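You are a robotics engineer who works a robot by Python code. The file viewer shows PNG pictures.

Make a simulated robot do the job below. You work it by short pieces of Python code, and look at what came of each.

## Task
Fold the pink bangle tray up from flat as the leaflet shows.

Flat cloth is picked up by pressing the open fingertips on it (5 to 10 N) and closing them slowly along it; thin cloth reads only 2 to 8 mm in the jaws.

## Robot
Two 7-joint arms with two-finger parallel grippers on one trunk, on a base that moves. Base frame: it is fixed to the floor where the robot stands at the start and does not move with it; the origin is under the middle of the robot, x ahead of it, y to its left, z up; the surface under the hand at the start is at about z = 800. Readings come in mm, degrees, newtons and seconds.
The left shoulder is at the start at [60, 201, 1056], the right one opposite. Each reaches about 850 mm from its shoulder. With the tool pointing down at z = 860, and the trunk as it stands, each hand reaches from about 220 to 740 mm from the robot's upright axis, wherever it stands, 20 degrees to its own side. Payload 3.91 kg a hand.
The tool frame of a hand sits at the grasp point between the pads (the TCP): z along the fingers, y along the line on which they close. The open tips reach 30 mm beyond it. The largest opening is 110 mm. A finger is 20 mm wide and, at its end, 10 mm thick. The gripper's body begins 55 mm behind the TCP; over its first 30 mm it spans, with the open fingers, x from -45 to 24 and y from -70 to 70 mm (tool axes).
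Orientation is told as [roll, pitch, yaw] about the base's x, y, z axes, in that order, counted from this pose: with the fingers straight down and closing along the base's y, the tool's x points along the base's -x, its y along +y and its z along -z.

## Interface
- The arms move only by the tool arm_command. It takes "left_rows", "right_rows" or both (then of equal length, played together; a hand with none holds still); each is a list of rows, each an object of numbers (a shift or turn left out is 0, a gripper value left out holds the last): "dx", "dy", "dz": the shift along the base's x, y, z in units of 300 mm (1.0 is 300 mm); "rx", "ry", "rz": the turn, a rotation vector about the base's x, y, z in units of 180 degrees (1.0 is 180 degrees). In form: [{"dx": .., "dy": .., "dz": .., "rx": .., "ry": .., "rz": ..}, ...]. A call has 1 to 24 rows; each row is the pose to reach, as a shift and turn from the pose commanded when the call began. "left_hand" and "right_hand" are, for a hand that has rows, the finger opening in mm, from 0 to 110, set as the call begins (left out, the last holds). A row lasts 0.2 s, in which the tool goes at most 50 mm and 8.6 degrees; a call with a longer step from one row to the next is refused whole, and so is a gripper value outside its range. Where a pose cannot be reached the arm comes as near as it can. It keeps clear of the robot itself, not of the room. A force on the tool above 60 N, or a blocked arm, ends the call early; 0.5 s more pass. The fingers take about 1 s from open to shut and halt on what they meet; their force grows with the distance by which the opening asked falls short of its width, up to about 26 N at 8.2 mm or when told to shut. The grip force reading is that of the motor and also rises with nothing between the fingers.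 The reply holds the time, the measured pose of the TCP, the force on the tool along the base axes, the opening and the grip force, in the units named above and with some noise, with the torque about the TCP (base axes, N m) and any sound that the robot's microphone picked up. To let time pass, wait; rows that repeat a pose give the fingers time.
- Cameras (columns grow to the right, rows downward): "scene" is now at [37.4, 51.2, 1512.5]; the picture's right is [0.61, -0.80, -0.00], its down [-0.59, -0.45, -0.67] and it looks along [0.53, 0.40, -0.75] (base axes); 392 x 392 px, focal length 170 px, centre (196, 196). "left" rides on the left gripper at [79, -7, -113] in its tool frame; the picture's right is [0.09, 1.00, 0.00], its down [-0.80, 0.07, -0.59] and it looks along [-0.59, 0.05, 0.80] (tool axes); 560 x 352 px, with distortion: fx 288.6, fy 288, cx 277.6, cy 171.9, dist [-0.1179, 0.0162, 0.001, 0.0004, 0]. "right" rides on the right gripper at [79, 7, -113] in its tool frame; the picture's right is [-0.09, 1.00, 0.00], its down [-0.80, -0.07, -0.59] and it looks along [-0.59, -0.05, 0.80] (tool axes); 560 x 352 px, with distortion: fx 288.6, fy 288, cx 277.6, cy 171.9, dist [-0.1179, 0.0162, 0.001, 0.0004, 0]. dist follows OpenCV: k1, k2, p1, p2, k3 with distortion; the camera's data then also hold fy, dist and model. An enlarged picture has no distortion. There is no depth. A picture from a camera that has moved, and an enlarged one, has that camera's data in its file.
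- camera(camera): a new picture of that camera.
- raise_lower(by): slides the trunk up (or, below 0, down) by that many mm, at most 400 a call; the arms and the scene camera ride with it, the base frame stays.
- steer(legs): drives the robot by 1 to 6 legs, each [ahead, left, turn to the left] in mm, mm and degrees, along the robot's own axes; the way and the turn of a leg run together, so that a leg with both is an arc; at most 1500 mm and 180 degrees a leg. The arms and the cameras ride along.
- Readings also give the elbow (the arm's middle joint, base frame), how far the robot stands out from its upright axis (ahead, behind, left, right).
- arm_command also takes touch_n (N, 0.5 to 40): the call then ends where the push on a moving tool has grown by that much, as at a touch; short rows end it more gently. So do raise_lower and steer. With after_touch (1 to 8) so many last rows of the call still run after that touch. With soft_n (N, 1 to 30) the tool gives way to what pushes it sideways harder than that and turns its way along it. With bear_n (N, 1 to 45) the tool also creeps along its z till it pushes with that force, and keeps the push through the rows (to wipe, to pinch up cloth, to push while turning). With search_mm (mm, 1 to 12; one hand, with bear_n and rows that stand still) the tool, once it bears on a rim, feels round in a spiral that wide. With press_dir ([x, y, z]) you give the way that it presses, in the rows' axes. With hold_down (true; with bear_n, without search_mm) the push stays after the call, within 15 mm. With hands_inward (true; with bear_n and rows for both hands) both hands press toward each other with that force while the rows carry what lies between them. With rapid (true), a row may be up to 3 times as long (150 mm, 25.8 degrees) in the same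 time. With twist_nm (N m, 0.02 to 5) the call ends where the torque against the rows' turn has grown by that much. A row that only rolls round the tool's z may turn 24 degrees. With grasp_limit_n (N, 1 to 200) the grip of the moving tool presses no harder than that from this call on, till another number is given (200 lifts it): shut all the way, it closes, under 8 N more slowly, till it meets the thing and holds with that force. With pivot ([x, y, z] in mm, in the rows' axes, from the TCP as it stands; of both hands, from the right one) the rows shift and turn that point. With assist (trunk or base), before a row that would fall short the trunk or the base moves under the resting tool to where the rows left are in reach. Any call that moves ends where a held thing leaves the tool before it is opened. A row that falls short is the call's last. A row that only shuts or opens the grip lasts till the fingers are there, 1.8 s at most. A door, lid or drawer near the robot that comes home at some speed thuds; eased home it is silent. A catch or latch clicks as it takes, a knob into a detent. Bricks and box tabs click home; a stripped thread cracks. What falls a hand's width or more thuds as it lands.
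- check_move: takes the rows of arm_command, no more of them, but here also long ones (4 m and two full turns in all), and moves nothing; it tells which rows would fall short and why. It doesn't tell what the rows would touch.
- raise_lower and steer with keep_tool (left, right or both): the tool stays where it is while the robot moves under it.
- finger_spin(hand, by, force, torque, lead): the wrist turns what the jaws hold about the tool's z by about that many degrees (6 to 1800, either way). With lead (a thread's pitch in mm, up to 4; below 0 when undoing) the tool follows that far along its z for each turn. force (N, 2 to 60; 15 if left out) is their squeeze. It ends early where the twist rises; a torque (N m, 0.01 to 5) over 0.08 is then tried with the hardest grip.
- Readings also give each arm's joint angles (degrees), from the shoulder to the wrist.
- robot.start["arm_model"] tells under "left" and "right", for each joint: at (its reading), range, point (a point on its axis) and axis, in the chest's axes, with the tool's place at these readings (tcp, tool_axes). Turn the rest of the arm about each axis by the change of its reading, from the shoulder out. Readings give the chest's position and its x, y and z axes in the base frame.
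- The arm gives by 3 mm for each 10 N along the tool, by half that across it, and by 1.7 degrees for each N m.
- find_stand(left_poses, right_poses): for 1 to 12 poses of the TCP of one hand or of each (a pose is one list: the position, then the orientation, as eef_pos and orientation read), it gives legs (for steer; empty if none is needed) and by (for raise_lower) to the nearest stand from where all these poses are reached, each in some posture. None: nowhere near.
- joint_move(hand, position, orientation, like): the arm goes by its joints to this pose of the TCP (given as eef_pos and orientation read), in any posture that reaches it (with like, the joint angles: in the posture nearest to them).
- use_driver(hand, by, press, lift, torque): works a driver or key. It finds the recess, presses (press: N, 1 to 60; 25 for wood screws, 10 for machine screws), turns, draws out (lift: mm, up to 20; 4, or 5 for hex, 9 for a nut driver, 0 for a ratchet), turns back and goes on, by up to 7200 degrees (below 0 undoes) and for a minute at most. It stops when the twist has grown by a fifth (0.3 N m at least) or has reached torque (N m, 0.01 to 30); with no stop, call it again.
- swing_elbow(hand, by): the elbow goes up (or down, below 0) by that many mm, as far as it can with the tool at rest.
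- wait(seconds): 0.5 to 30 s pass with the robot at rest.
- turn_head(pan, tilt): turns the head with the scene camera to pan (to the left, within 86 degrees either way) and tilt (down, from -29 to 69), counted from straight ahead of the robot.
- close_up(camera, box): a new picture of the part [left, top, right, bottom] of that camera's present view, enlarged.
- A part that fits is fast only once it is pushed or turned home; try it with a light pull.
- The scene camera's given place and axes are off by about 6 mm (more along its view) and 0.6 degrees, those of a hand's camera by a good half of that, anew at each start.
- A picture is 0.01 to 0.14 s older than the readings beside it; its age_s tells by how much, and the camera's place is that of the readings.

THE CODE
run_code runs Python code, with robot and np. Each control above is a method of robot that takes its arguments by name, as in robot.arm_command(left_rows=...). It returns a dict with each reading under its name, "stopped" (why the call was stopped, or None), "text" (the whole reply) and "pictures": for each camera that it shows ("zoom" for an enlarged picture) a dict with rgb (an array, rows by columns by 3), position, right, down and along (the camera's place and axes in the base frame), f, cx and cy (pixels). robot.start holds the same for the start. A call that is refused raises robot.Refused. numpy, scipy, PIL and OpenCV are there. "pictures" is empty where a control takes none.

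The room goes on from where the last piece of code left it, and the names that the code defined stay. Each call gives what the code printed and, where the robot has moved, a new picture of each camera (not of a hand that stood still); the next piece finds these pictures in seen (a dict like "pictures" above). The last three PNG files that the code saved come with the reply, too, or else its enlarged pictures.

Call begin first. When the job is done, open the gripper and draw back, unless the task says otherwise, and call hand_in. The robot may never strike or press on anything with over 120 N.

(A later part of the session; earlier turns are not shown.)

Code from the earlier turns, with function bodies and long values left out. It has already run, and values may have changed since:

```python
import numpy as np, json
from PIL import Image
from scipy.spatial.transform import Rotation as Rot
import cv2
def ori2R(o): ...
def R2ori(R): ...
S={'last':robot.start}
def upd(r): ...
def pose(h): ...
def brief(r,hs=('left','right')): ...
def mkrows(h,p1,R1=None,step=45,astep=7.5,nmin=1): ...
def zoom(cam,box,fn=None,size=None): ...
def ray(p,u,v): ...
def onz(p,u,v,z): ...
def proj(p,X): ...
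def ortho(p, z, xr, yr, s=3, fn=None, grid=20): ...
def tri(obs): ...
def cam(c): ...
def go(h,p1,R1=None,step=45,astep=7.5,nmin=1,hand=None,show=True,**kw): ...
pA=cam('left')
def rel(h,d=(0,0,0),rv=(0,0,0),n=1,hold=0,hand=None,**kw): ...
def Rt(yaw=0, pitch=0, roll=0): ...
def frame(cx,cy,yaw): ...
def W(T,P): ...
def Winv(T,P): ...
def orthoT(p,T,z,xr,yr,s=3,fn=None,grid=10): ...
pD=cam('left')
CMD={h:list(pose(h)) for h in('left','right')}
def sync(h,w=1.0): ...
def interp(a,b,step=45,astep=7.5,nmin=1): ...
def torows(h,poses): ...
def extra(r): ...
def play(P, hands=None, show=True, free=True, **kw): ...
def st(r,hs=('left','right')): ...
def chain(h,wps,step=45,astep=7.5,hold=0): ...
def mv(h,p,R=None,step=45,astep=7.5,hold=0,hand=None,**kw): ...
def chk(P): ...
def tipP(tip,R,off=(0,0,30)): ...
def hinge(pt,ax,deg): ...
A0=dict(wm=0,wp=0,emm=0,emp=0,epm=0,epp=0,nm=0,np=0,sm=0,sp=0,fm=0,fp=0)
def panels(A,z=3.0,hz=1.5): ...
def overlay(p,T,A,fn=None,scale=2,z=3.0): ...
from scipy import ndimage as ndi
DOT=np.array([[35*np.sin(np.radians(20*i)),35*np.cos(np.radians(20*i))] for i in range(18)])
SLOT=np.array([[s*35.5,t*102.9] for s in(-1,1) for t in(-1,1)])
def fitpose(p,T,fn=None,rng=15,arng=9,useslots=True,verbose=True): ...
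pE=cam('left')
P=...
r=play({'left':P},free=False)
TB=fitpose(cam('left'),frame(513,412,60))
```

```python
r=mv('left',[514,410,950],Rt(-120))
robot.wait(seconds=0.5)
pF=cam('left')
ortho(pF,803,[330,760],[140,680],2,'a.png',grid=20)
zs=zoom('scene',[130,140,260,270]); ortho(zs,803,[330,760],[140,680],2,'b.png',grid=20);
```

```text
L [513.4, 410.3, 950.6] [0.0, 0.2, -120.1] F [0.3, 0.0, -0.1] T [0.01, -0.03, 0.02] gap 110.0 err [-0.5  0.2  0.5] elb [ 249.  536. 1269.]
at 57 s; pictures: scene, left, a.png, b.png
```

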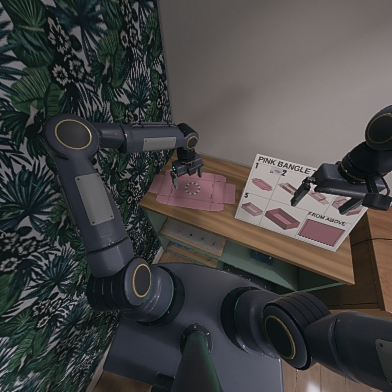

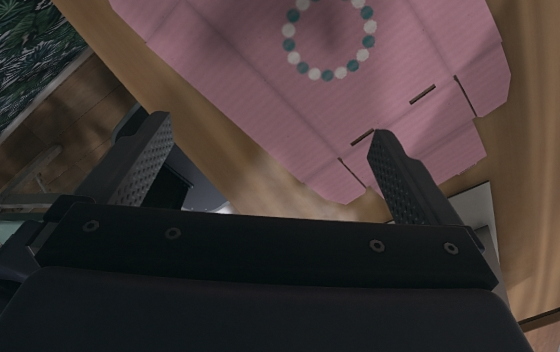

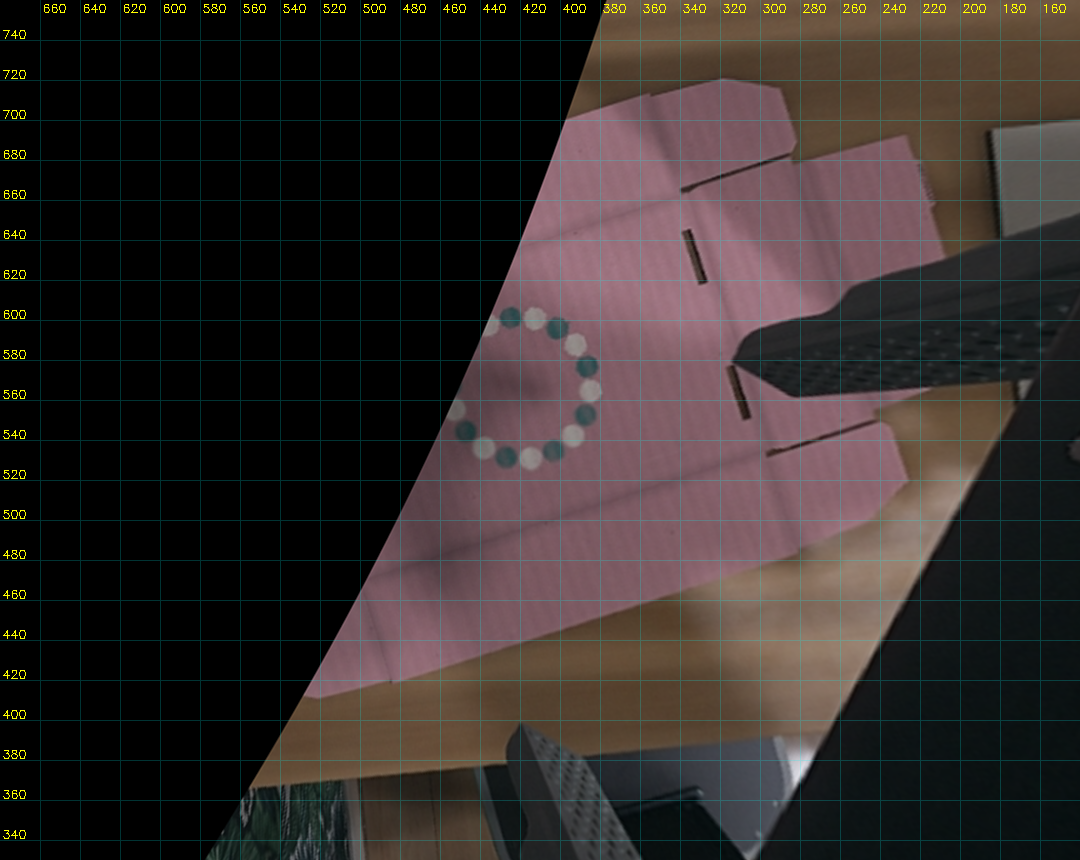

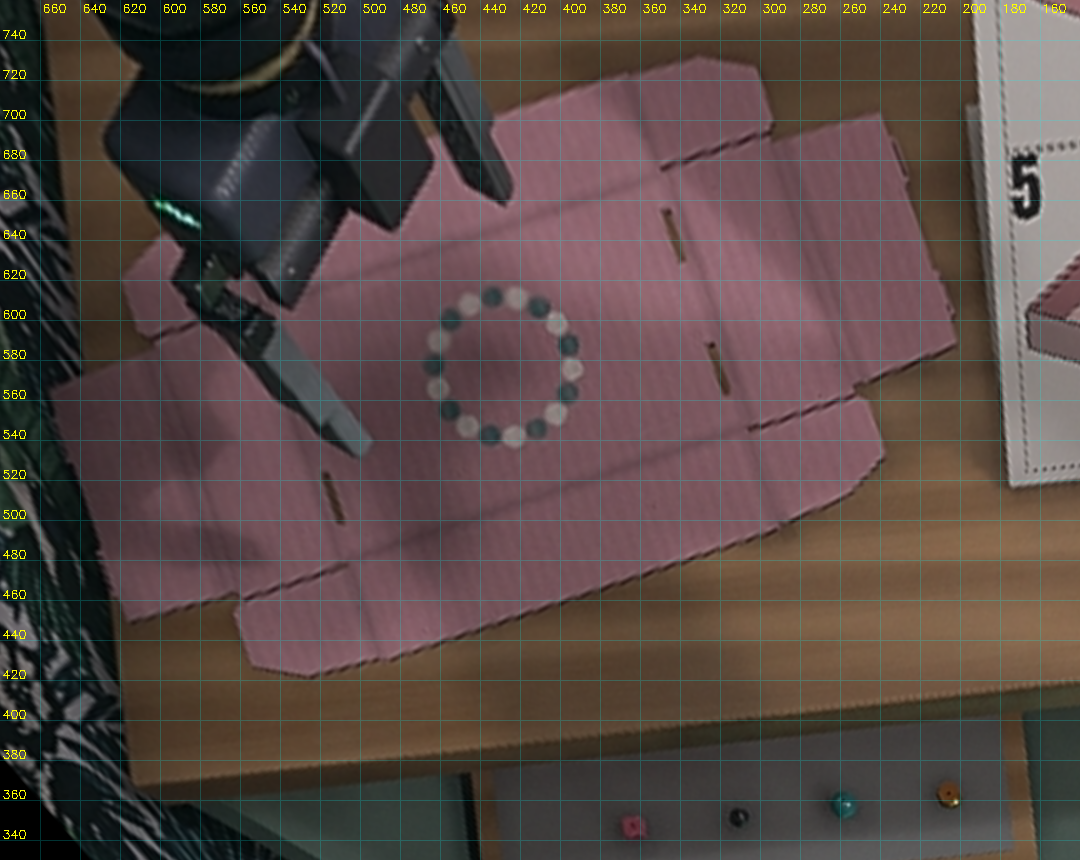

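```python
TB=fitpose(pF,frame(566,418,17.7))
fitpose(zs,frame(576,428,17.7))
r=mv('left',[560,415,960],Rt(-162.3,-20))
robot.wait(seconds=0.5)
TB=fitpose(cam('left'),frame(566,418,17.7))
zoom('left',[115,95,205,175],'a.png',900);zoom('left',[345,110,435,190],'b.png',900);
```

```text
fit [566.  419.9] 18.06 n 13 slots 1 res 0.4 scale 1.0032 flip 0
fit [577.4 428.4] 18.92 n 3 slots 2 res 0.91 scale 0.9901 flip 0
L [559.3, 415.7, 960.8] [0.4, -20.3, -162.2] F [0.1, 0.3, -0.3] T [-0.01, 0.05, -0.01] gap 110.0 err [-0.5  0.5  0.6] elb [ 326.  516. 1191.]
fit [566.  420.5] 17.99 n 9 slots 2 res 0.36 scale 1.0045 flip 0
at 59 s; pictures: scene, left, a.png, b.png
```

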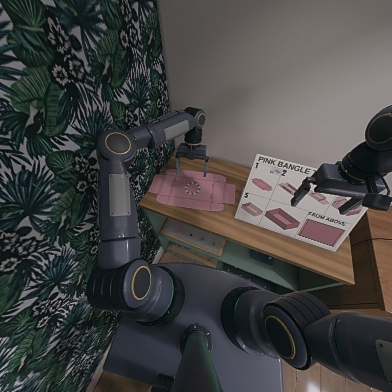

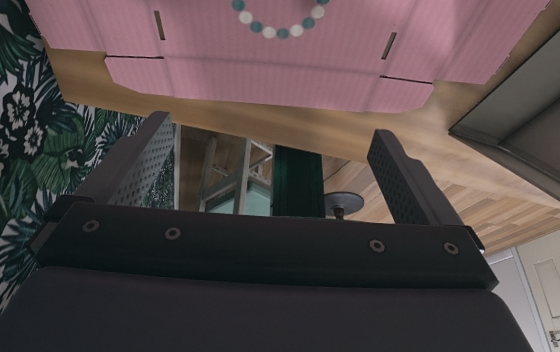

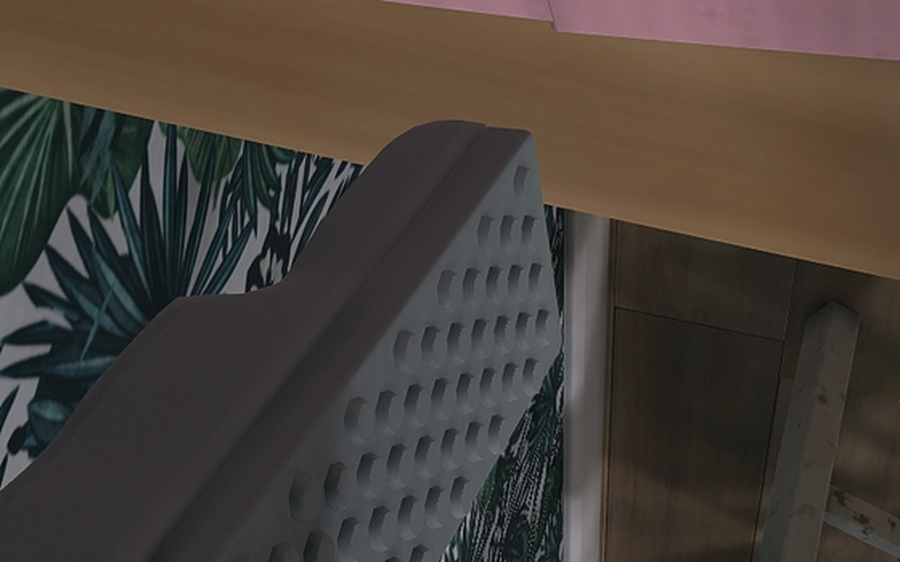

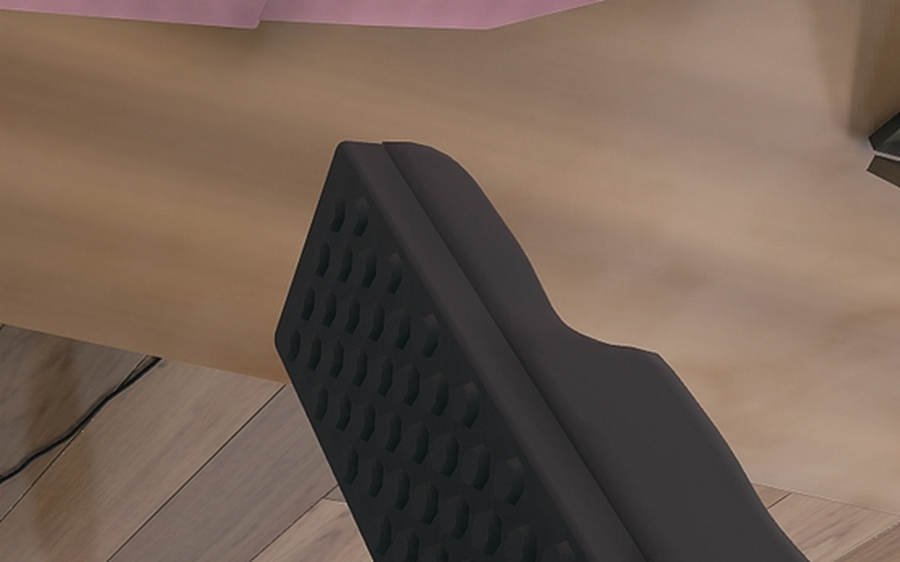

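```python
import inspect
OBS=[]   # (cam, pose id, picture, model pts, pixels)
def feats(p,T,rng=15,arng=9):
    s=3; xr=[-90,90]; yr=[-130,130]
    im=orthoT(p,T,3,xr,yr,s,None,0).astype(float); g=cv2.GaussianBlur(im,(0,0),1.5)
    Rr,G,B=g[...,0],g[...,1],g[...,2]; Y=g.mean(2)
    pk=(Rr-G)/(Rr+G+5); pink=pk>0.10
    ref=cv2.GaussianBlur(Y*pink,(0,0),25)/(cv2.GaussianBlur(pink*1.0,(0,0),25)+1e-3)
    thr=np.median(pk[pink])/2; F=[]
    l,m=ndi.label(ndi.binary_opening((pk<thr)&(Y>0.55*ref),iterations=9))
    ms=[(0,(pk<thr)&(pk>-0.035)&(Y>1.03*ref)),(1,(pk<-0.0)&(Y>0.5*ref)&(Y<1.03*ref))]
    for kind,mk in ms:
        l,m=ndi.label(ndi.binary_opening(mk,iterations=5))
        for i in range(1,m+1):
            yy,xx=np.nonzero(l==i)
            if 50<len(yy)/s/s<130:
                ev=np.linalg.eigvalsh(np.cov(yy,xx))
                if ev[1]/ev[0]<1.4: F.append((kind,xr[1]-yy.mean()/s,yr[1]-xx.mean()/s))
    l,m=ndi.label(ndi.binary_opening((Y<0.78*ref)&(B<0.70*ref),iterations=2))
    for i in range(1,m+1):
        yy,xx=np.nonzero(l==i)
        if 70<len(yy)/s/s<200:
            ev=np.sqrt(12*np.linalg.eigvalsh(np.cov(yy,xx)))/s
            if 25<ev[1]<31: F.append((2,xr[1]-yy.mean()/s,yr[1]-xx.mean()/s))
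    return np.array(F)
def addobs(c,pid,p,T):
    T=fitpose(p,T,verbose=False); F=feats(p,T); M=[];U=[]
    for k,x,y in F:
        mods=SLOT if k==2 else DOT
        d=np.linalg.norm(mods-[x,y],axis=1); j=d.argmin()
        if d[j]<3: M.append([*mods[j],3]); U.append(proj(p,W(T,[x,y,3]))[0])
    OBS.append((c,pid,{k:v for k,v in p.items() if k!='rgb'},np.array(M),np.array(U))); return len(M)
T1=frame(614,420.6,11.6); T2=frame(566,419,18)
print([addobs('left',0,p,T1) for p in (pA,pD,pE)],addobs('left',1,pF,T2),addobs('left',1,cam('left'),T2))
za=zoom('left',[115,95,205,175]);zb=zoom('left',[345,110,435,190])
pl_,Rl_=pose('left'); k=560/900
for z,uv,s in((za,[(530,131),(561,345)],-1),(zb,[(342,142),(275,341)],1)):
    X=np.array([pl_+Rl_@[10,s*55,30],pl_+Rl_@[-10,s*55,30]]); U=(np.array(uv)+.5)*k-.5
    print(proj(z,X).round(1),U.round(1),z['f'])
    OBS.append(('left',None,{k_:v for k_,v in z.items() if k_!='rgb'},X,U))
P=chain('right',[([400,150,1100],Rt(18)),([440,330,960],Rt(18))])
print(chk({'right':P}))
r=play({'right':P}); robot.wait(seconds=0.5)
pr=cam('right'); fitpose(pr,T2)
zra=zoom('right',[115,110,205,190],'a.png',900);zrb=zoom('right',[345,95,435,175],'b.png',900); pr_,Rr_=pose('right')
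```

```text
[16, 13, 20] 13 10
[[357.3  58.9]
 [374.9 195. ]] [[329.6  81.3]
 [348.9 214.5]] 1198.9
[[208.3  62.6]
 [166.9 190.3]] [[212.6  88.2]
 [170.9 212. ]] 1208.8
every row is in reach
R [436.6, 329.1, 961.1] [0.1, 0.0, 18.0] F [-0.1, -0.5, 0.4] T [-0.02, 0.0, 0.0] gap 110.1 err [-2.5 -0.7  0.8] elb [ 340.   77. 1326.]
fit [573.2 416.9] 17.92 n 9 slots 2 res 0.68 scale 1.0112 flip 0
at 63 s; pictures: scene, right, a.png, b.png
```

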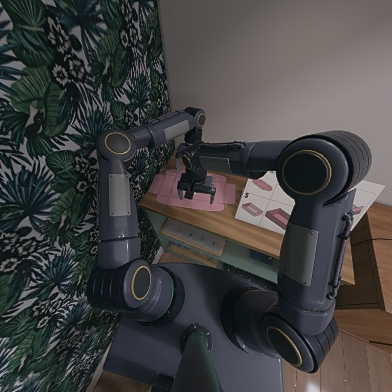

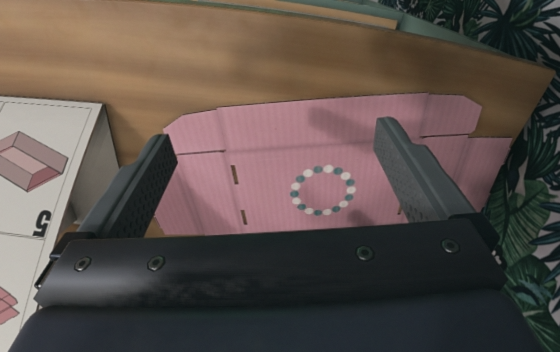

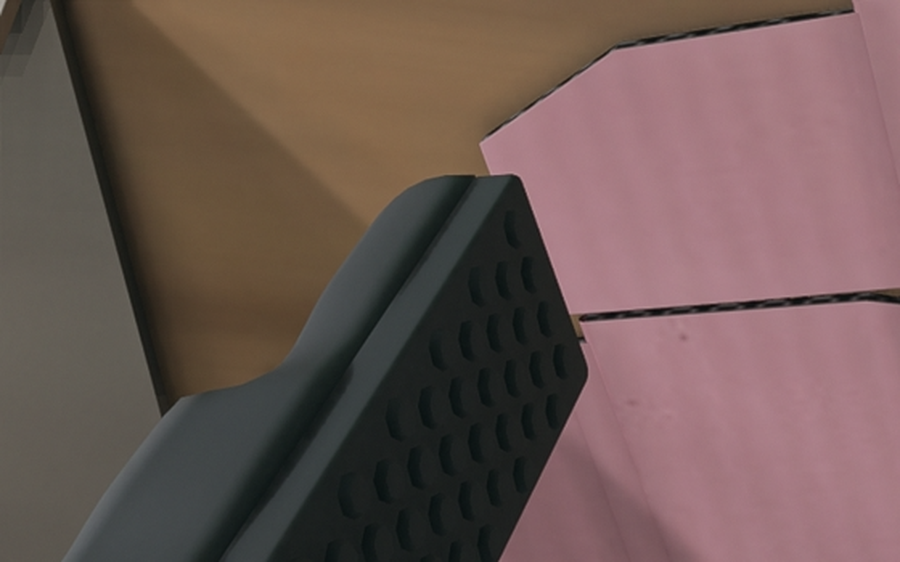

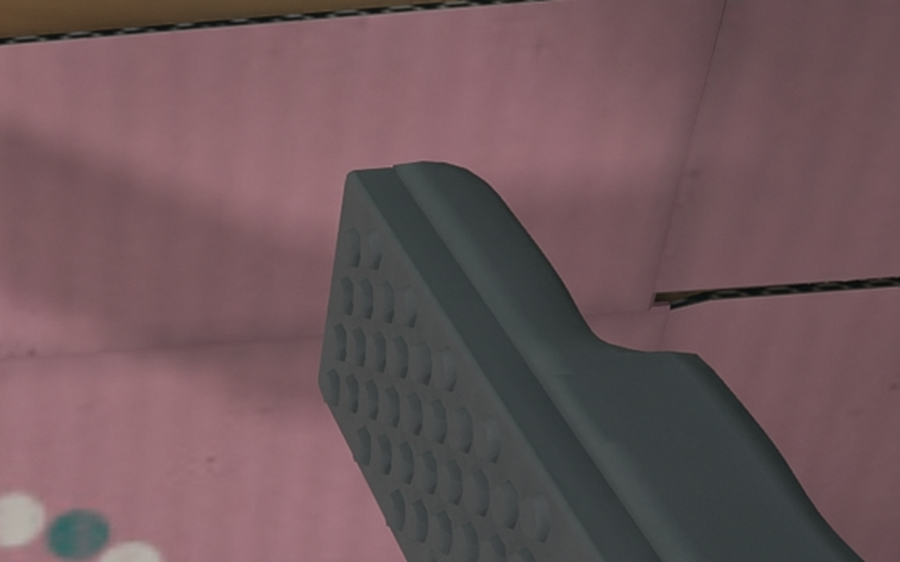

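```python
for z,uv,s in((zra,[(519,173),(589,373)],-1),(zrb,[(348,170),(318,384)],1)):
    X=np.array([pr_+Rr_@[10,s*55,30],pr_+Rr_@[-10,s*55,30]]); U=(np.array(uv)+.5)*k-.5
    print(proj(z,X).round(1),U.round(1))
    OBS.append(('right',None,{k_:v for k_,v in z.items() if k_!='rgb'},X,U))
print(addobs('right',1,pr,T2))
# left hand up and back, so that the right one has room
mv('left',[640,440,1080],Rt(-162.3,-20))
for p_,R_ in(([490,360,930],Rt(40,0)),([500,330,1020],Rt(70,0)),([470,390,900],Rt(18,-10))):
    mv('right',p_,R_); robot.wait(seconds=0.5); pr=cam('right'); fitpose(pr,T2); print(addobs('right',1,pr,T2))
from scipy.optimize import least_squares
def corr(p,x):
    q=dict(p); A=np.stack([p['right'],p['down'],p['along']],1); A=Rot.from_matrix(A).as_matrix()
    if 'A0' in p: B=p['A0']
    else: B=A
    q['position']=np.array(p['position'])+B@x[:3]
    A2=Rot.from_rotvec(B@x[3:],degrees=True).as_matrix()@A
    q['right'],q['down'],q['along']=A2.T; return q
print(np.array(zra['along']),np.array(zrb['along']))
```

```text
[[369.4  71.1]
 [410.7 197.5]] [[322.7 107.5]
 [366.3 231.9]]
[[218.8  69.1]
 [201.3 204.8]] [[216.3 105.6]
 [197.7 238.7]]
14
>> ['left hand out of reach, approached as far as the arm can: row 3 (row 3: joint 6 at its end (1 is at the shoulder); short by 20.0 mm and 0.0 degrees)']
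L [609.2, 431.0, 1034.6] [0.4, -20.2, -162.1] F [0.4, 0.2, 0.5] T [0.0, 0.01, 0.0] gap 110.0 err [0. 0. 0.] elb [ 364.  437. 1200.]
R [488.2, 360.2, 929.3] [-0.2, 0.0, 40.1] F [0.3, -0.6, 0.2] T [-0.01, -0.01, 0.0] gap 110.1 err [-1.4  0.1 -0.5] elb [ 381.  102. 1285.]
fit [572.9 417.1] 18.04 n 18 slots 1 res 0.59 scale 1.0097 flip 0
15
R [498.7, 328.1, 1022.3] [-0.1, -0.2, 69.9] F [-0.1, -0.1, 0.6] T [-0.01, 0.0, 0.0] gap 110.1 err [-1.  -1.4  1.7] elb [ 380.   50. 1312.]
fit [573.2 418.4] 17.88 n 11 slots 3 res 0.45 scale 1.0047 flip 0
15
R [471.1, 389.9, 902.1] [-0.2, -10.2, 17.7] F [0.2, 0.2, -0.1] T [0.02, 0.0, 0.0] gap 110.1 err [ 0.8 -0.1  1.6] elb [ 341.  139. 1287.]
fit [574.  416.6] 17.82 n 18 slots 2 res 1.1 scale 1.0212 flip 0
16
[ 0.5793  0.1329 -0.8042] [ 0.5793  0.1329 -0.8042]
at 70 s; pictures: scene, right, left
```

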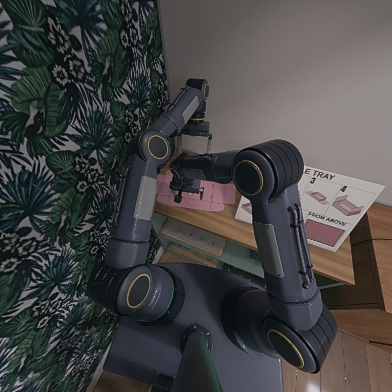

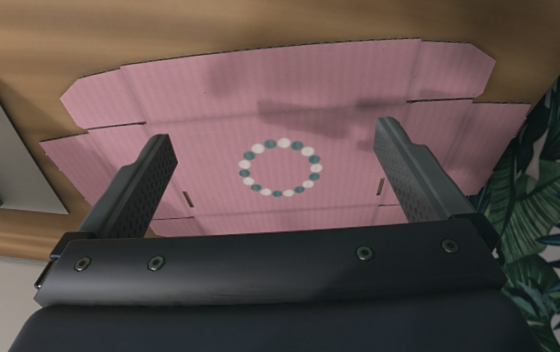

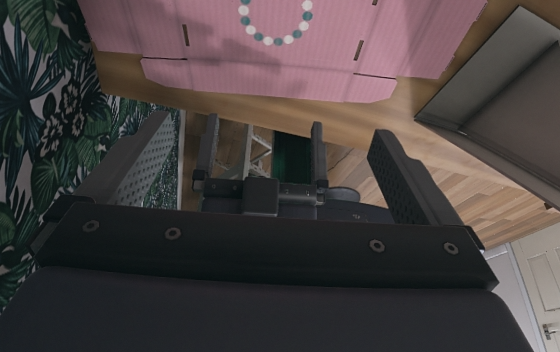

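```python
print(addobs('left',1,cam('left'),T2), addobs('scene',1,zs,frame(577,428.4,18.5)))
cams=['left','right','scene']
def resid(x,rep=False):
    out=[]
    for c,pid,p,M,U in OBS:
        if len(M)==0: continue
        i=cams.index(c); q=corr(p,x[6*i:6*i+6])
        X=M if pid is None else W(frame(*x[18+3*pid:21+3*pid]),M)
        d=(X-q['position'])@q['along']
        e=(proj(q,X)-U)*d[:,None]/q['f']
        w=3 if pid is None else 2.5/np.sqrt(len(M))
        if rep: print(c,pid,len(M),e.mean(0).round(2),e.std(0).round(2))
        out.append((e*w).ravel())
    out.append(x[:18]/np.array([4,4,4,.4,.4,.4]*2+[6,6,8,.6,.6,.6]))
    return np.concatenate(out)
x0=np.r_[np.zeros(18),612,422,11.6,568,418,18]
sol=least_squares(resid,x0); x=sol.x; print(x.round(2)); resid(x,True)
CAL={c:x[6*i:6*i+6] for i,c in enumerate(cams)}
TB=frame(*x[21:24])
def cam(c): return corr(robot.camera(camera=c)['pictures'][c],CAL[c])
def zoom(c,box,fn=None,size=None):
    p=corr(robot.close_up(camera=c,box=[float(b) for b in box])['pictures']['zoom'],CAL[c])
    if fn:
        im=Image.fromarray(p['rgb'])
        if size: im=im.resize((size,int(size*im.height/im.width)),Image.LANCZOS)
        im.save(fn)
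    return p
overlay(cam('right'),TB,{},'a.png');overlay(cam('left'),TB,{},'b.png');
```

```text
12 7
[ 8.0000e-02 -4.7400e+00  4.5300e+00 -4.8000e-01  4.6000e-01  3.0000e-02
  1.9600e+00 -7.2000e+00  7.1300e+00 -6.2000e-01  4.2000e-01 -1.1000e-01
  1.5200e+00  3.3400e+00 -1.3600e+01 -5.1000e-01  1.5000e-01  2.4000e-01
  6.1226e+02  4.2357e+02  1.1660e+01  5.6694e+02  4.1864e+02  1.8220e+01]
left 0 16 [0.34 0.12] [0.81 0.27]
left 0 13 [0.31 0.35] [0.9  0.19]
left 0 20 [0.65 0.38] [0.88 0.15]
left 1 13 [0.21 1.17] [0.48 0.36]
left 1 10 [ 0.11 -0.19] [0.89 0.2 ]
left None 2 [ 0.31 -0.12] [0.05 0.34]
left None 2 [-0.54 -0.27] [0.14 0.33]
right None 2 [ 0.31 -0.14] [0.18 0.31]
right None 2 [-0.28  0.02] [0.06 0.33]
right 1 14 [-0.36 -0.36] [0.88 0.2 ]
right 1 15 [0.19 0.82] [0.85 0.29]
right 1 15 [0.31 0.03] [0.98 0.57]
right 1 16 [-0.2  -0.23] [0.86 0.2 ]
left 1 12 [-0.99 -0.78] [0.82 0.22]
scene 1 7 [0.01 0.02] [0.51 0.18]
at 70 s; pictures: a.png, b.png
```

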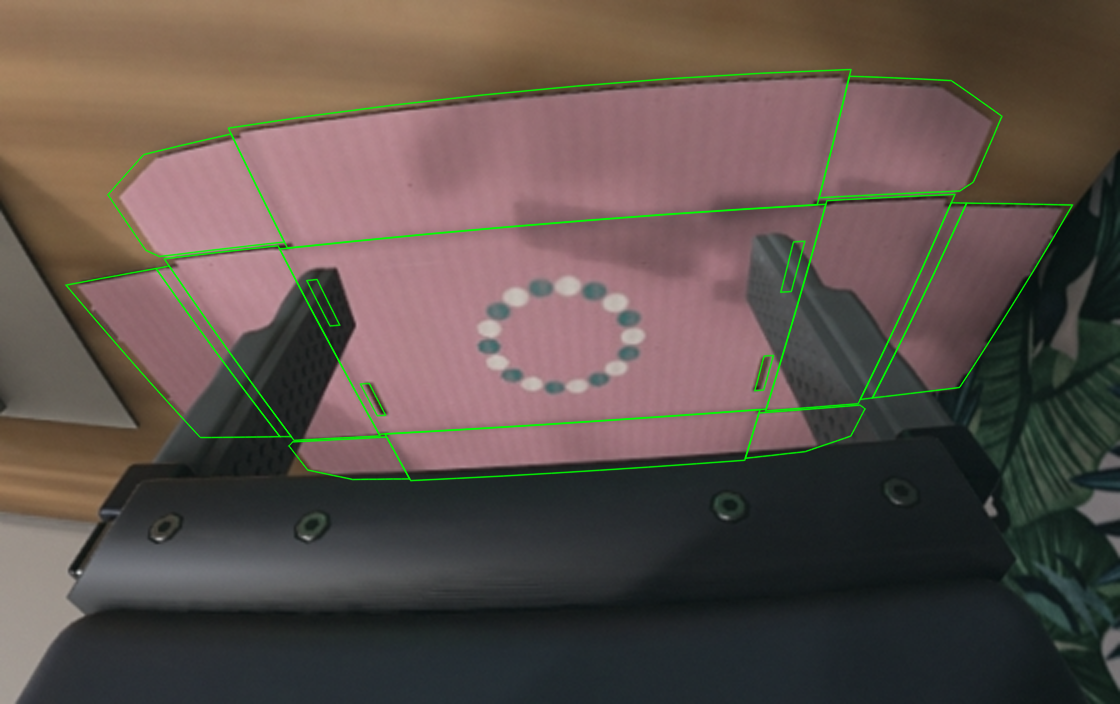

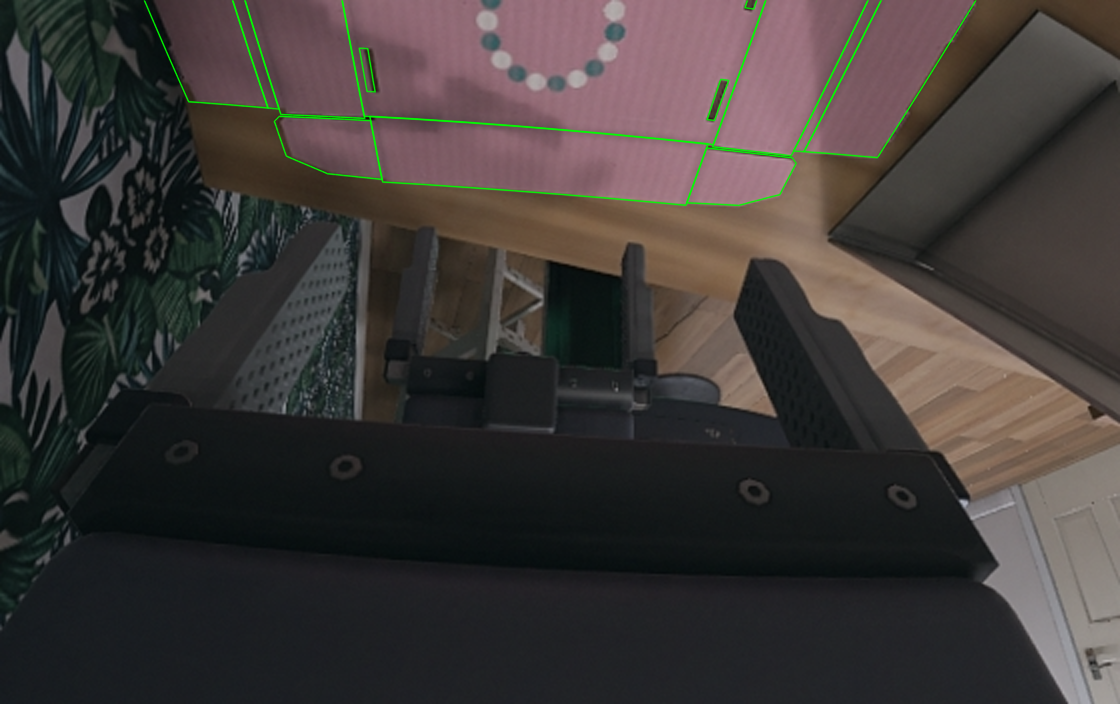

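```python
def resid(x,rep=False):
    out=[]
    for c,pid,p,M,U in OBS:
        if len(M)==0: continue
        i=cams.index(c); q=corr(p,x[6*i:6*i+6])
        if pid is None: X=M
        else:
            sc=np.where(np.abs(M[:,1])>60,x[24],x[25])[:,None]
            X=W(frame(*x[18+3*pid:21+3*pid]),np.c_[M[:,:2]*sc,M[:,2]])
        d=(X-q['position'])@q['along']
        e=(proj(q,X)-U)*d[:,None]/q['f']
        w=3 if pid is None else 4/np.sqrt(len(M))
        if rep: print(c,pid,len(M),e.mean(0).round(2),e.std(0).round(2))
        out.append((e*w).ravel())
    out.append(x[:18]/np.array([4,4,4,.4,.4,.4]*2+[6,6,8,.6,.6,.6]))
    return np.concatenate(out)
np.set_printoptions(suppress=True,precision=3)
sol=least_squares(resid,np.r_[x,1,1]); x=sol.x; print(x.round(3)); resid(x,True)
CAL={c:x[6*i:6*i+6] for i,c in enumerate(cams)}
TB=frame(*x[21:24]); SC=x[24]
DOT=DOT*x[25]; SLOT=SLOT*SC
orthoT(cam('right'),TB,3,[-135,135],[-235,235],2.5,'a.png')
orthoT(corr(pD,CAL['left']),frame(*x[18:21]),3,[-135,135],[-235,235],2.5,'b.png');
```

```text
[  0.266  -4.6     5.471  -0.427   0.429  -0.013   1.67   -6.91    7.769
  -0.505   0.508  -0.142   1.469   2.411  -2.596  -0.576   0.14    0.234
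 612.071 423.5    11.689 566.396 418.417  18.27    0.982   0.98 ]
left 0 16 [0.31 0.01] [0.25 0.43]
left 0 13 [0.29 0.41] [0.22 0.31]
left 0 20 [0.61 0.44] [0.33 0.29]
left 1 13 [-0.1  1.1] [0.21 0.25]
left 1 10 [ 0.2  -0.45] [0.26 0.15]
left None 2 [-0.11 -0.3 ] [0.05 0.4 ]
left None 2 [-0.32 -0.32] [0.15 0.38]
right None 2 [ 0.13 -0.19] [0.17 0.35]
right None 2 [-0.01  0.01] [0.07 0.37]
right 1 14 [-0.38 -0.26] [0.28 0.28]
right 1 15 [0.31 0.72] [0.37 0.19]
right 1 15 [0.4  0.08] [0.37 0.23]
right 1 16 [-0.46 -0.37] [0.33 0.22]
left 1 12 [-0.87 -0.83] [0.2  0.26]
scene 1 7 [0. 0.] [0.23 0.2 ]
at 70 s; pictures: a.png, b.png
```

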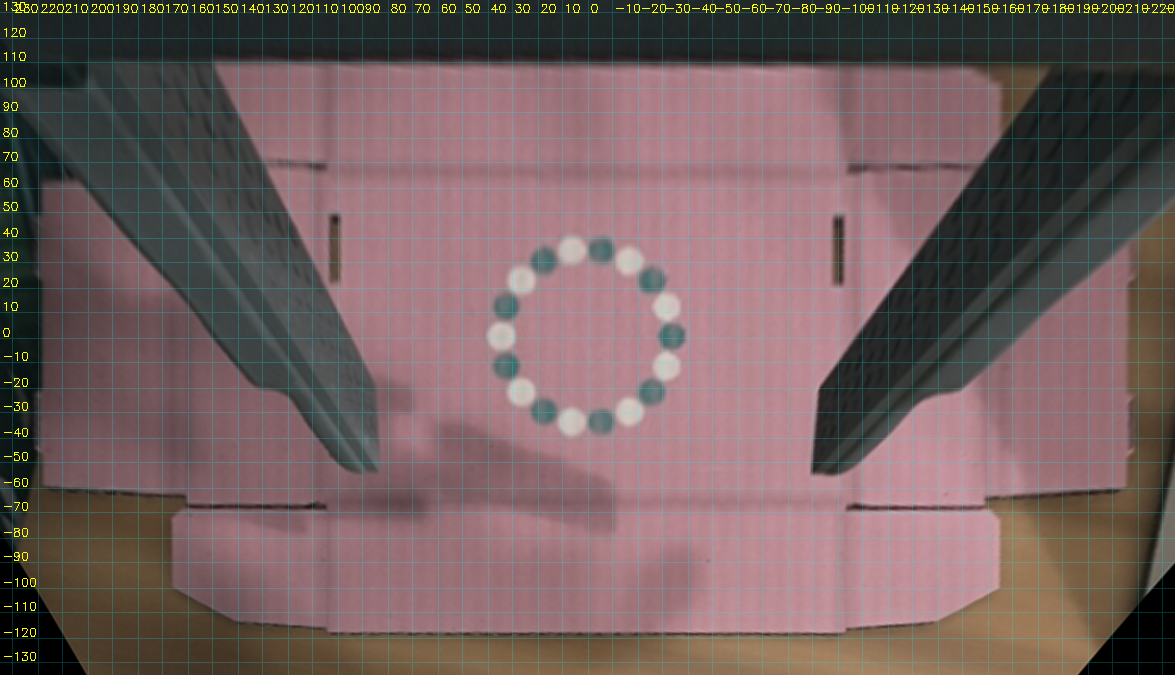

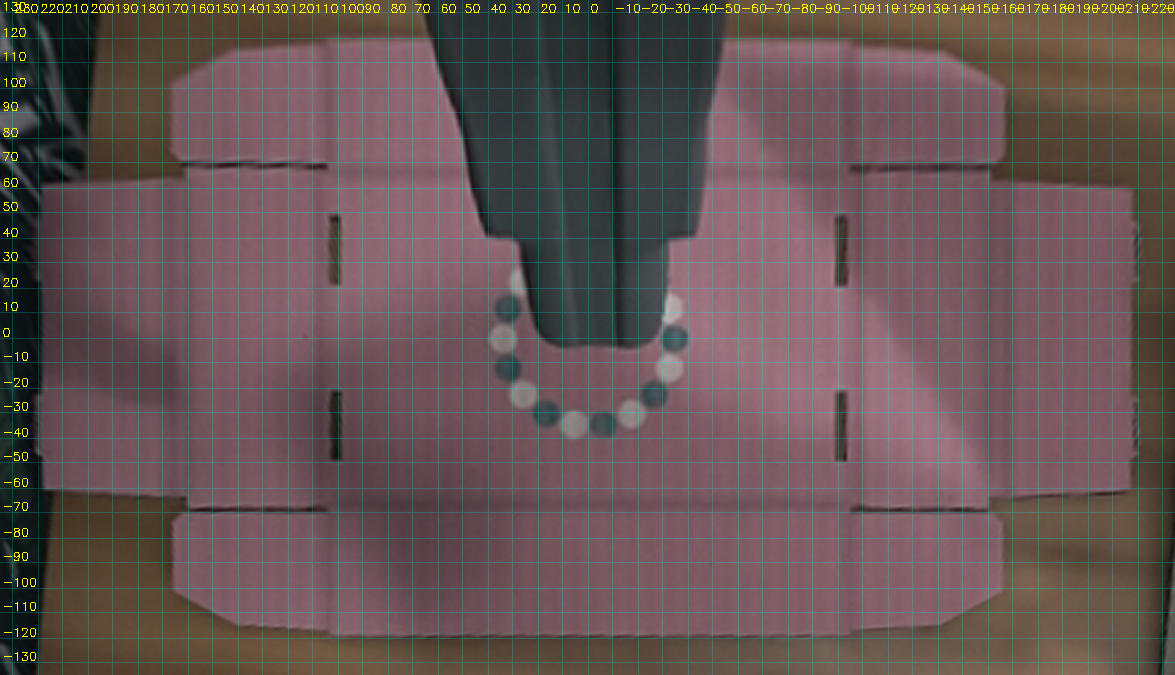

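```python
_pan=panels
def panels(A,z=3.0,hz=1.5):
    return {k:q*SC for k,q in _pan(A,z/SC,hz/SC).items()}
CW=66.1;HW=52.7
def yawof(T): return np.degrees(np.arctan2(T[1,0],T[0,0]))
def holdpose(T,x,y,z,ryaw,tilt):
    R=Rt(yawof(T)+ryaw,-tilt); return tipP(W(T,[x,y,z]),R,(10 if tilt>0 else 0,0,30))
def pushpose(T,x,y,z,ryaw,tilt):
    R=Rt(yawof(T)+ryaw,-tilt); return tipP(W(T,[x,y,z]),R,(-10,0,30))
r=mv('right',*pushpose(TB,-135,0,50,0,0),hand=0)
P=chain('left',[holdpose(TB,15,0,80,-180,20),holdpose(TB,15,0,12,-180,20)])
print(chk({'left':P}))
r=play({'left':P}); print(r['left_joint angles'])
r=mv('left',*holdpose(TB,15,0,-3,-180,20),step=3,hold=3,free=False)
def arc(T,th,dr,tilt,n=0):
    t=np.radians(th); rr=HW+dr
    return pushpose(T,-(CW+rr*np.cos(t)+n*np.sin(t)),0,1.5+rr*np.sin(t)-n*np.cos(t),0,tilt)
print(chk({'right':[arc(TB,0,5,0),arc(TB,45,0,10),arc(TB,90,-10,30),arc(TB,135,-10,40)]}))
```

```text
R [431.0, 370.2, 879.3] [0.1, 0.5, 18.2] F [0.6, 0.0, 0.3] T [0.0, 0.03, 0.0] gap 0.0 err [ 1.7 -2.1 -0.5] elb [ 355.  137. 1280.]
every row is in reach
L [579.9, 420.6, 844.6] [-0.3, -20.0, -161.8] F [0.5, 0.0, 0.0] T [0.0, 0.01, -0.03] gap 110.0 err [-1.2 -2.1  0.7] elb [ 362.  476. 1164.]
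[2.0, 69.3, 16.7, 53.2, -31.5, 84.2, -156.8]
L [583.1, 421.8, 833.9] [-0.2, -19.9, -162.0] F [-2.5, -0.5, 13.8] T [-0.15, 0.07, -0.01] gap 109.9 err [ 1.6 -1.6  5.3] elb [ 367.  476. 1157.]
every row is in reach
at 75 s; pictures: scene, right, left
```

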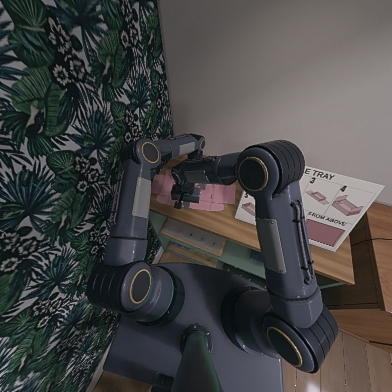

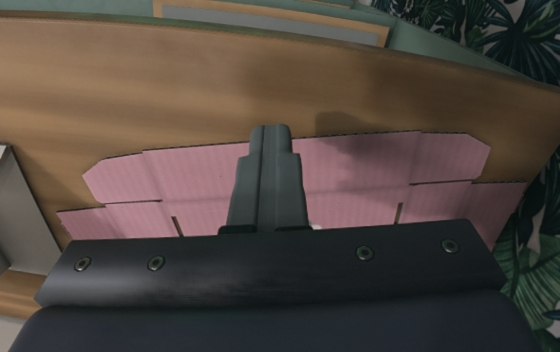

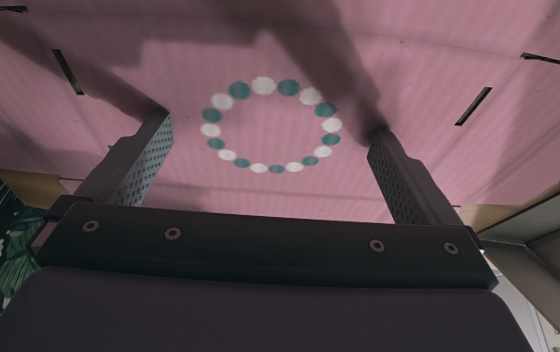

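```python
r=mv('left',*holdpose(TB,15,0,-6,-180,20),step=3,hold=2,free=False)
TB=fitpose(cam('left'),TB)
r=mv('right',*pushpose(TB,-124,0,6,0,0),step=20,hold=2)
def tipl(h,off=(-10,0,30),T=None):
    p,R=pose(h); return Winv(TB if T is None else T,p+R@np.array(off,float))
def Fl(h): return np.array(S['last'][h+'_ft_force'])@TB[:3,:3]
def rep(tag=''):
    print(tag,'tipR',tipl('right').round(1),'FR',Fl('right').round(1),'| tipL',tipl('left',(10,0,30)).round(1),'FL',Fl('left').round(1))
for z in (2,1,0,-1):
    r=mv('right',*pushpose(TB,-124,0,z,0,0),hold=3,free=False,show=False); rep(z)
    if Fl('right')[2]>1.2: break
```

```text
L [583.1, 421.8, 833.8] [0.0, -20.1, -162.0] F [-5.9, -0.2, 21.6] T [-0.14, 0.1, -0.04] gap 109.9 err [ 1.6 -1.6  8.2] elb [ 364.  475. 1156.]
fit [570.2 420.9] 18.04 n 19 slots 2 res 1.29 scale 0.9761 flip 0
R [443.8, 380.8, 834.7] [0.1, -0.2, 18.1] F [-0.1, 0.2, 1.0] T [-0.02, 0.0, -0.01] gap 0.0 err [ 0.8  1.  -1. ] elb [ 367.  159. 1250.]
2 tipR [-123.9   -0.5    2.4] FR [-0.2 -0.7  0.5] | tipL [11.7 -3.2  2.2] FL [-4.9  1.4 20.3]
1 tipR [-124.1    1.3    2.2] FR [ 0.1 -0.4 -0.2] | tipL [11.7 -3.2  2.2] FL [-4.3  2.3 21.5]
0 tipR [-125.3    1.2    1.3] FR [ 0.9  1.  -0.6] | tipL [11.7 -3.2  2.2] FL [-4.4  1.1 20.5]
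-1 tipR [-124.4    0.4    0.2] FR [ 1.2 -0.4  0.1] | tipL [11.7 -3.2  2.2] FL [-5.2  1.4 20.1]
at 81 s; pictures: scene, right
```

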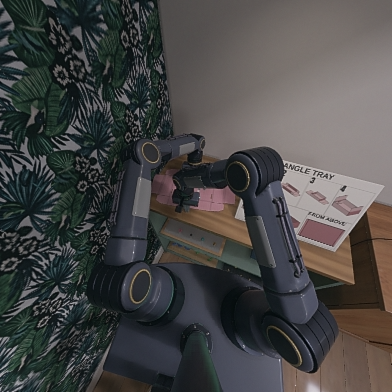

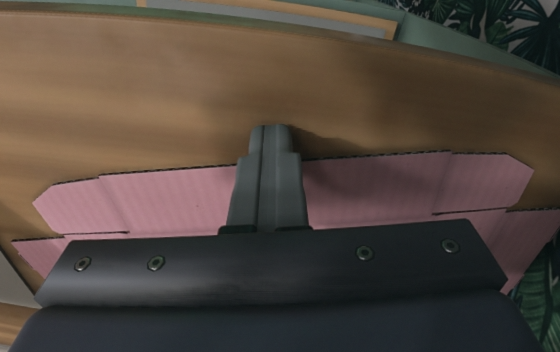

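```python
r=mv('right',*pushpose(TB,-124,0,-2,0,0),hold=3,free=False,show=False); rep(-2)
for xx in np.arange(-122,-111,1.5):
    r=mv('right',*pushpose(TB,xx,0,-1.5,0,0),hold=3,free=False,show=False); rep(xx)
    if Fl('right')[0]<-9: break
```

```text
-2 tipR [-124.6    0.5    0.2] FR [ 0.9 -1.   3.5] | tipL [11.8 -3.2  2.2] FL [-4.   1.9 21.2]
-122.0 tipR [-124.6    0.6    0.1] FR [-3.7  0.5  4.5] | tipL [11.8 -3.2  2.2] FL [-3.9  1.4 20. ]
-120.5 tipR [-122.3   -0.1    0.2] FR [-0.9  0.3  2.3] | tipL [11.8 -3.2  2.2] FL [-4.   1.3 20. ]
-119.0 tipR [-121.1    1.3    0.5] FR [-3.7  1.   1.6] | tipL [11.9 -3.2  2.2] FL [-4.3  0.4 20. ]
-117.5 tipR [-120.9    1.4    0.5] FR [-5.9 -0.6  2.1] | tipL [12.  -3.3  2.2] FL [-4.1  0.5 20.4]
-116.0 tipR [-120.2   -0.5    0.1] FR [-7.4 -1.6  3.6] | tipL [11.6 -3.2  2.6] FL [-2.5  2.  19.4]
-114.5 tipR [-119.     1.1    1.2] FR [-8.8 -2.3  3.4] | tipL [12.1 -3.2  2.6] FL [-0.9  0.6 19.1]
-113.0 tipR [-118.9    1.2    0.6] FR [-9.5 -2.4  3.3] | tipL [14.6 -3.   2.8] FL [ 1.3  0.1 19.2]
at 89 s; pictures: scene, right
```

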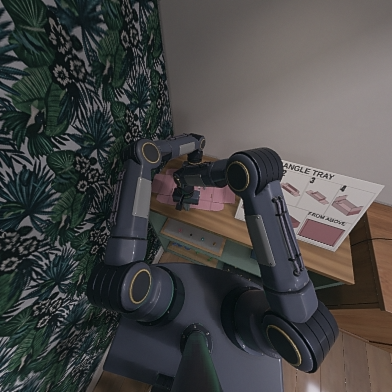

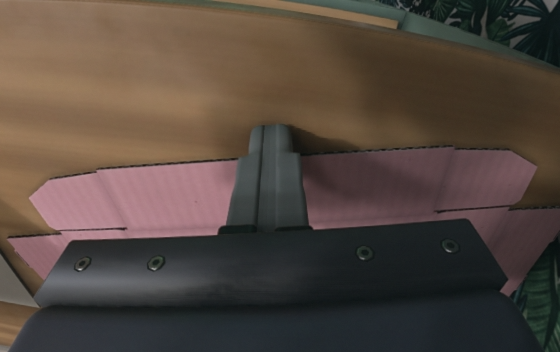

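```python
def arc2(T,th,ox,oz,tilt,rr=HW):
    t=np.radians(th)
    return pushpose(T,-(CW+rr*np.cos(t))+ox,0,rr*np.sin(t)+oz,0,tilt)
for a,b in((0,6),(6,12),(12,20)):
    r=play({'right':[arc2(TB,t,5.8,-0.5,0) for t in np.linspace(a,b,4)[1:]]+[arc2(TB,b,5.8,-0.5,0)]*2},free=False,show=False); rep(b)
overlay(cam('right'),TB,{'wm':20},'a.png');
```

```text
6 tipR [-117.9    1.6    4. ] FR [-9.6 -0.5 -1.1] | tipL [14.8 -3.   2.8] FL [ 1.7 -0.3 17. ]
12 tipR [-112.5    1.3   11.7] FR [-0.1  0.3 -0.4] | tipL [14.9 -3.   2.8] FL [ 1.4  0.5 19. ]
20 tipR [-110.4    1.6   18.6] FR [-0.3  0.2  0.1] | tipL [14.8 -3.   2.8] FL [ 1.4  0.3 18.4]
at 92 s; pictures: scene, right, a.png
```

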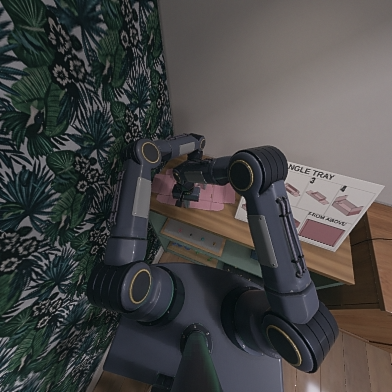

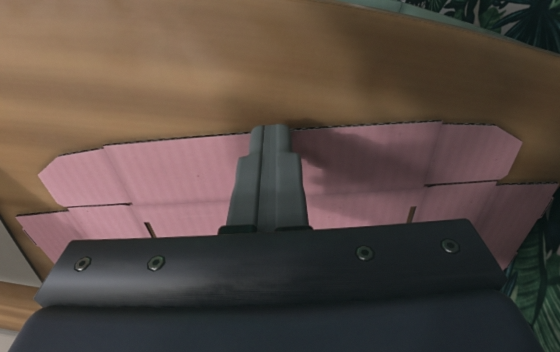

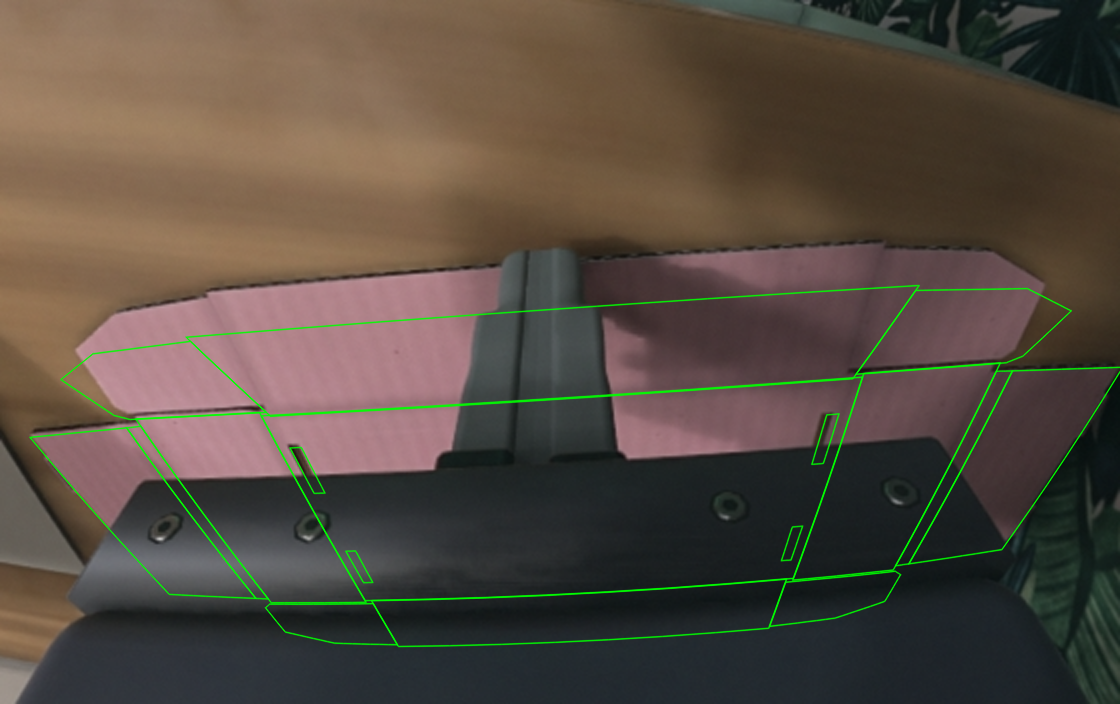

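```python
r=mv('right',*pushpose(TB,-150,-20,120,0,0))
r=mv('left',*holdpose(TB,15,0,30,-180,20),step=10)
r=mv('left',*holdpose(TB,100,0,70,-180,0)); robot.wait(seconds=0.5)
pl=cam('left'); TB=fitpose(pl,TB)
pr=cam('right'); fitpose(pr,TB)
ortho(pr,800,[330,600],[150,680],2.2,'a.png',grid=20); ortho(pl,800,[330,760],[150,680],2.2,'b.png',grid=20);
```

```text
R [421.9, 354.4, 951.6] [0.3, -0.1, 18.2] F [0.4, -0.1, 0.4] T [0.01, 0.02, 0.03] gap 0.0 err [-1.7  1.5  1.2] elb [ 338.   97. 1322.]
L [586.8, 425.9, 861.1] [-0.3, -19.9, -161.9] F [-0.6, 0.7, 0.9] T [-0.04, 0.0, -0.01] gap 110.0 err [ 1.2  0.  -0.4] elb [ 365.  476. 1169.]
L [664.3, 452.2, 899.5] [-0.4, 0.1, -162.0] F [0.3, -0.3, 0.2] T [-0.01, -0.01, 0.04] gap 110.0 err [-0.7  0.2 -0.4] elb [ 359.  461. 1183.]
fit [571.3 421.9] 17.89 n 14 slots 0 res 0.6 scale 1.007 flip 0
fit [567.8 419.2] 17.86 n 5 slots 2 res 0.36 scale 0.9956 flip 0
at 96 s; pictures: scene, right, left, a.png, b.png
```

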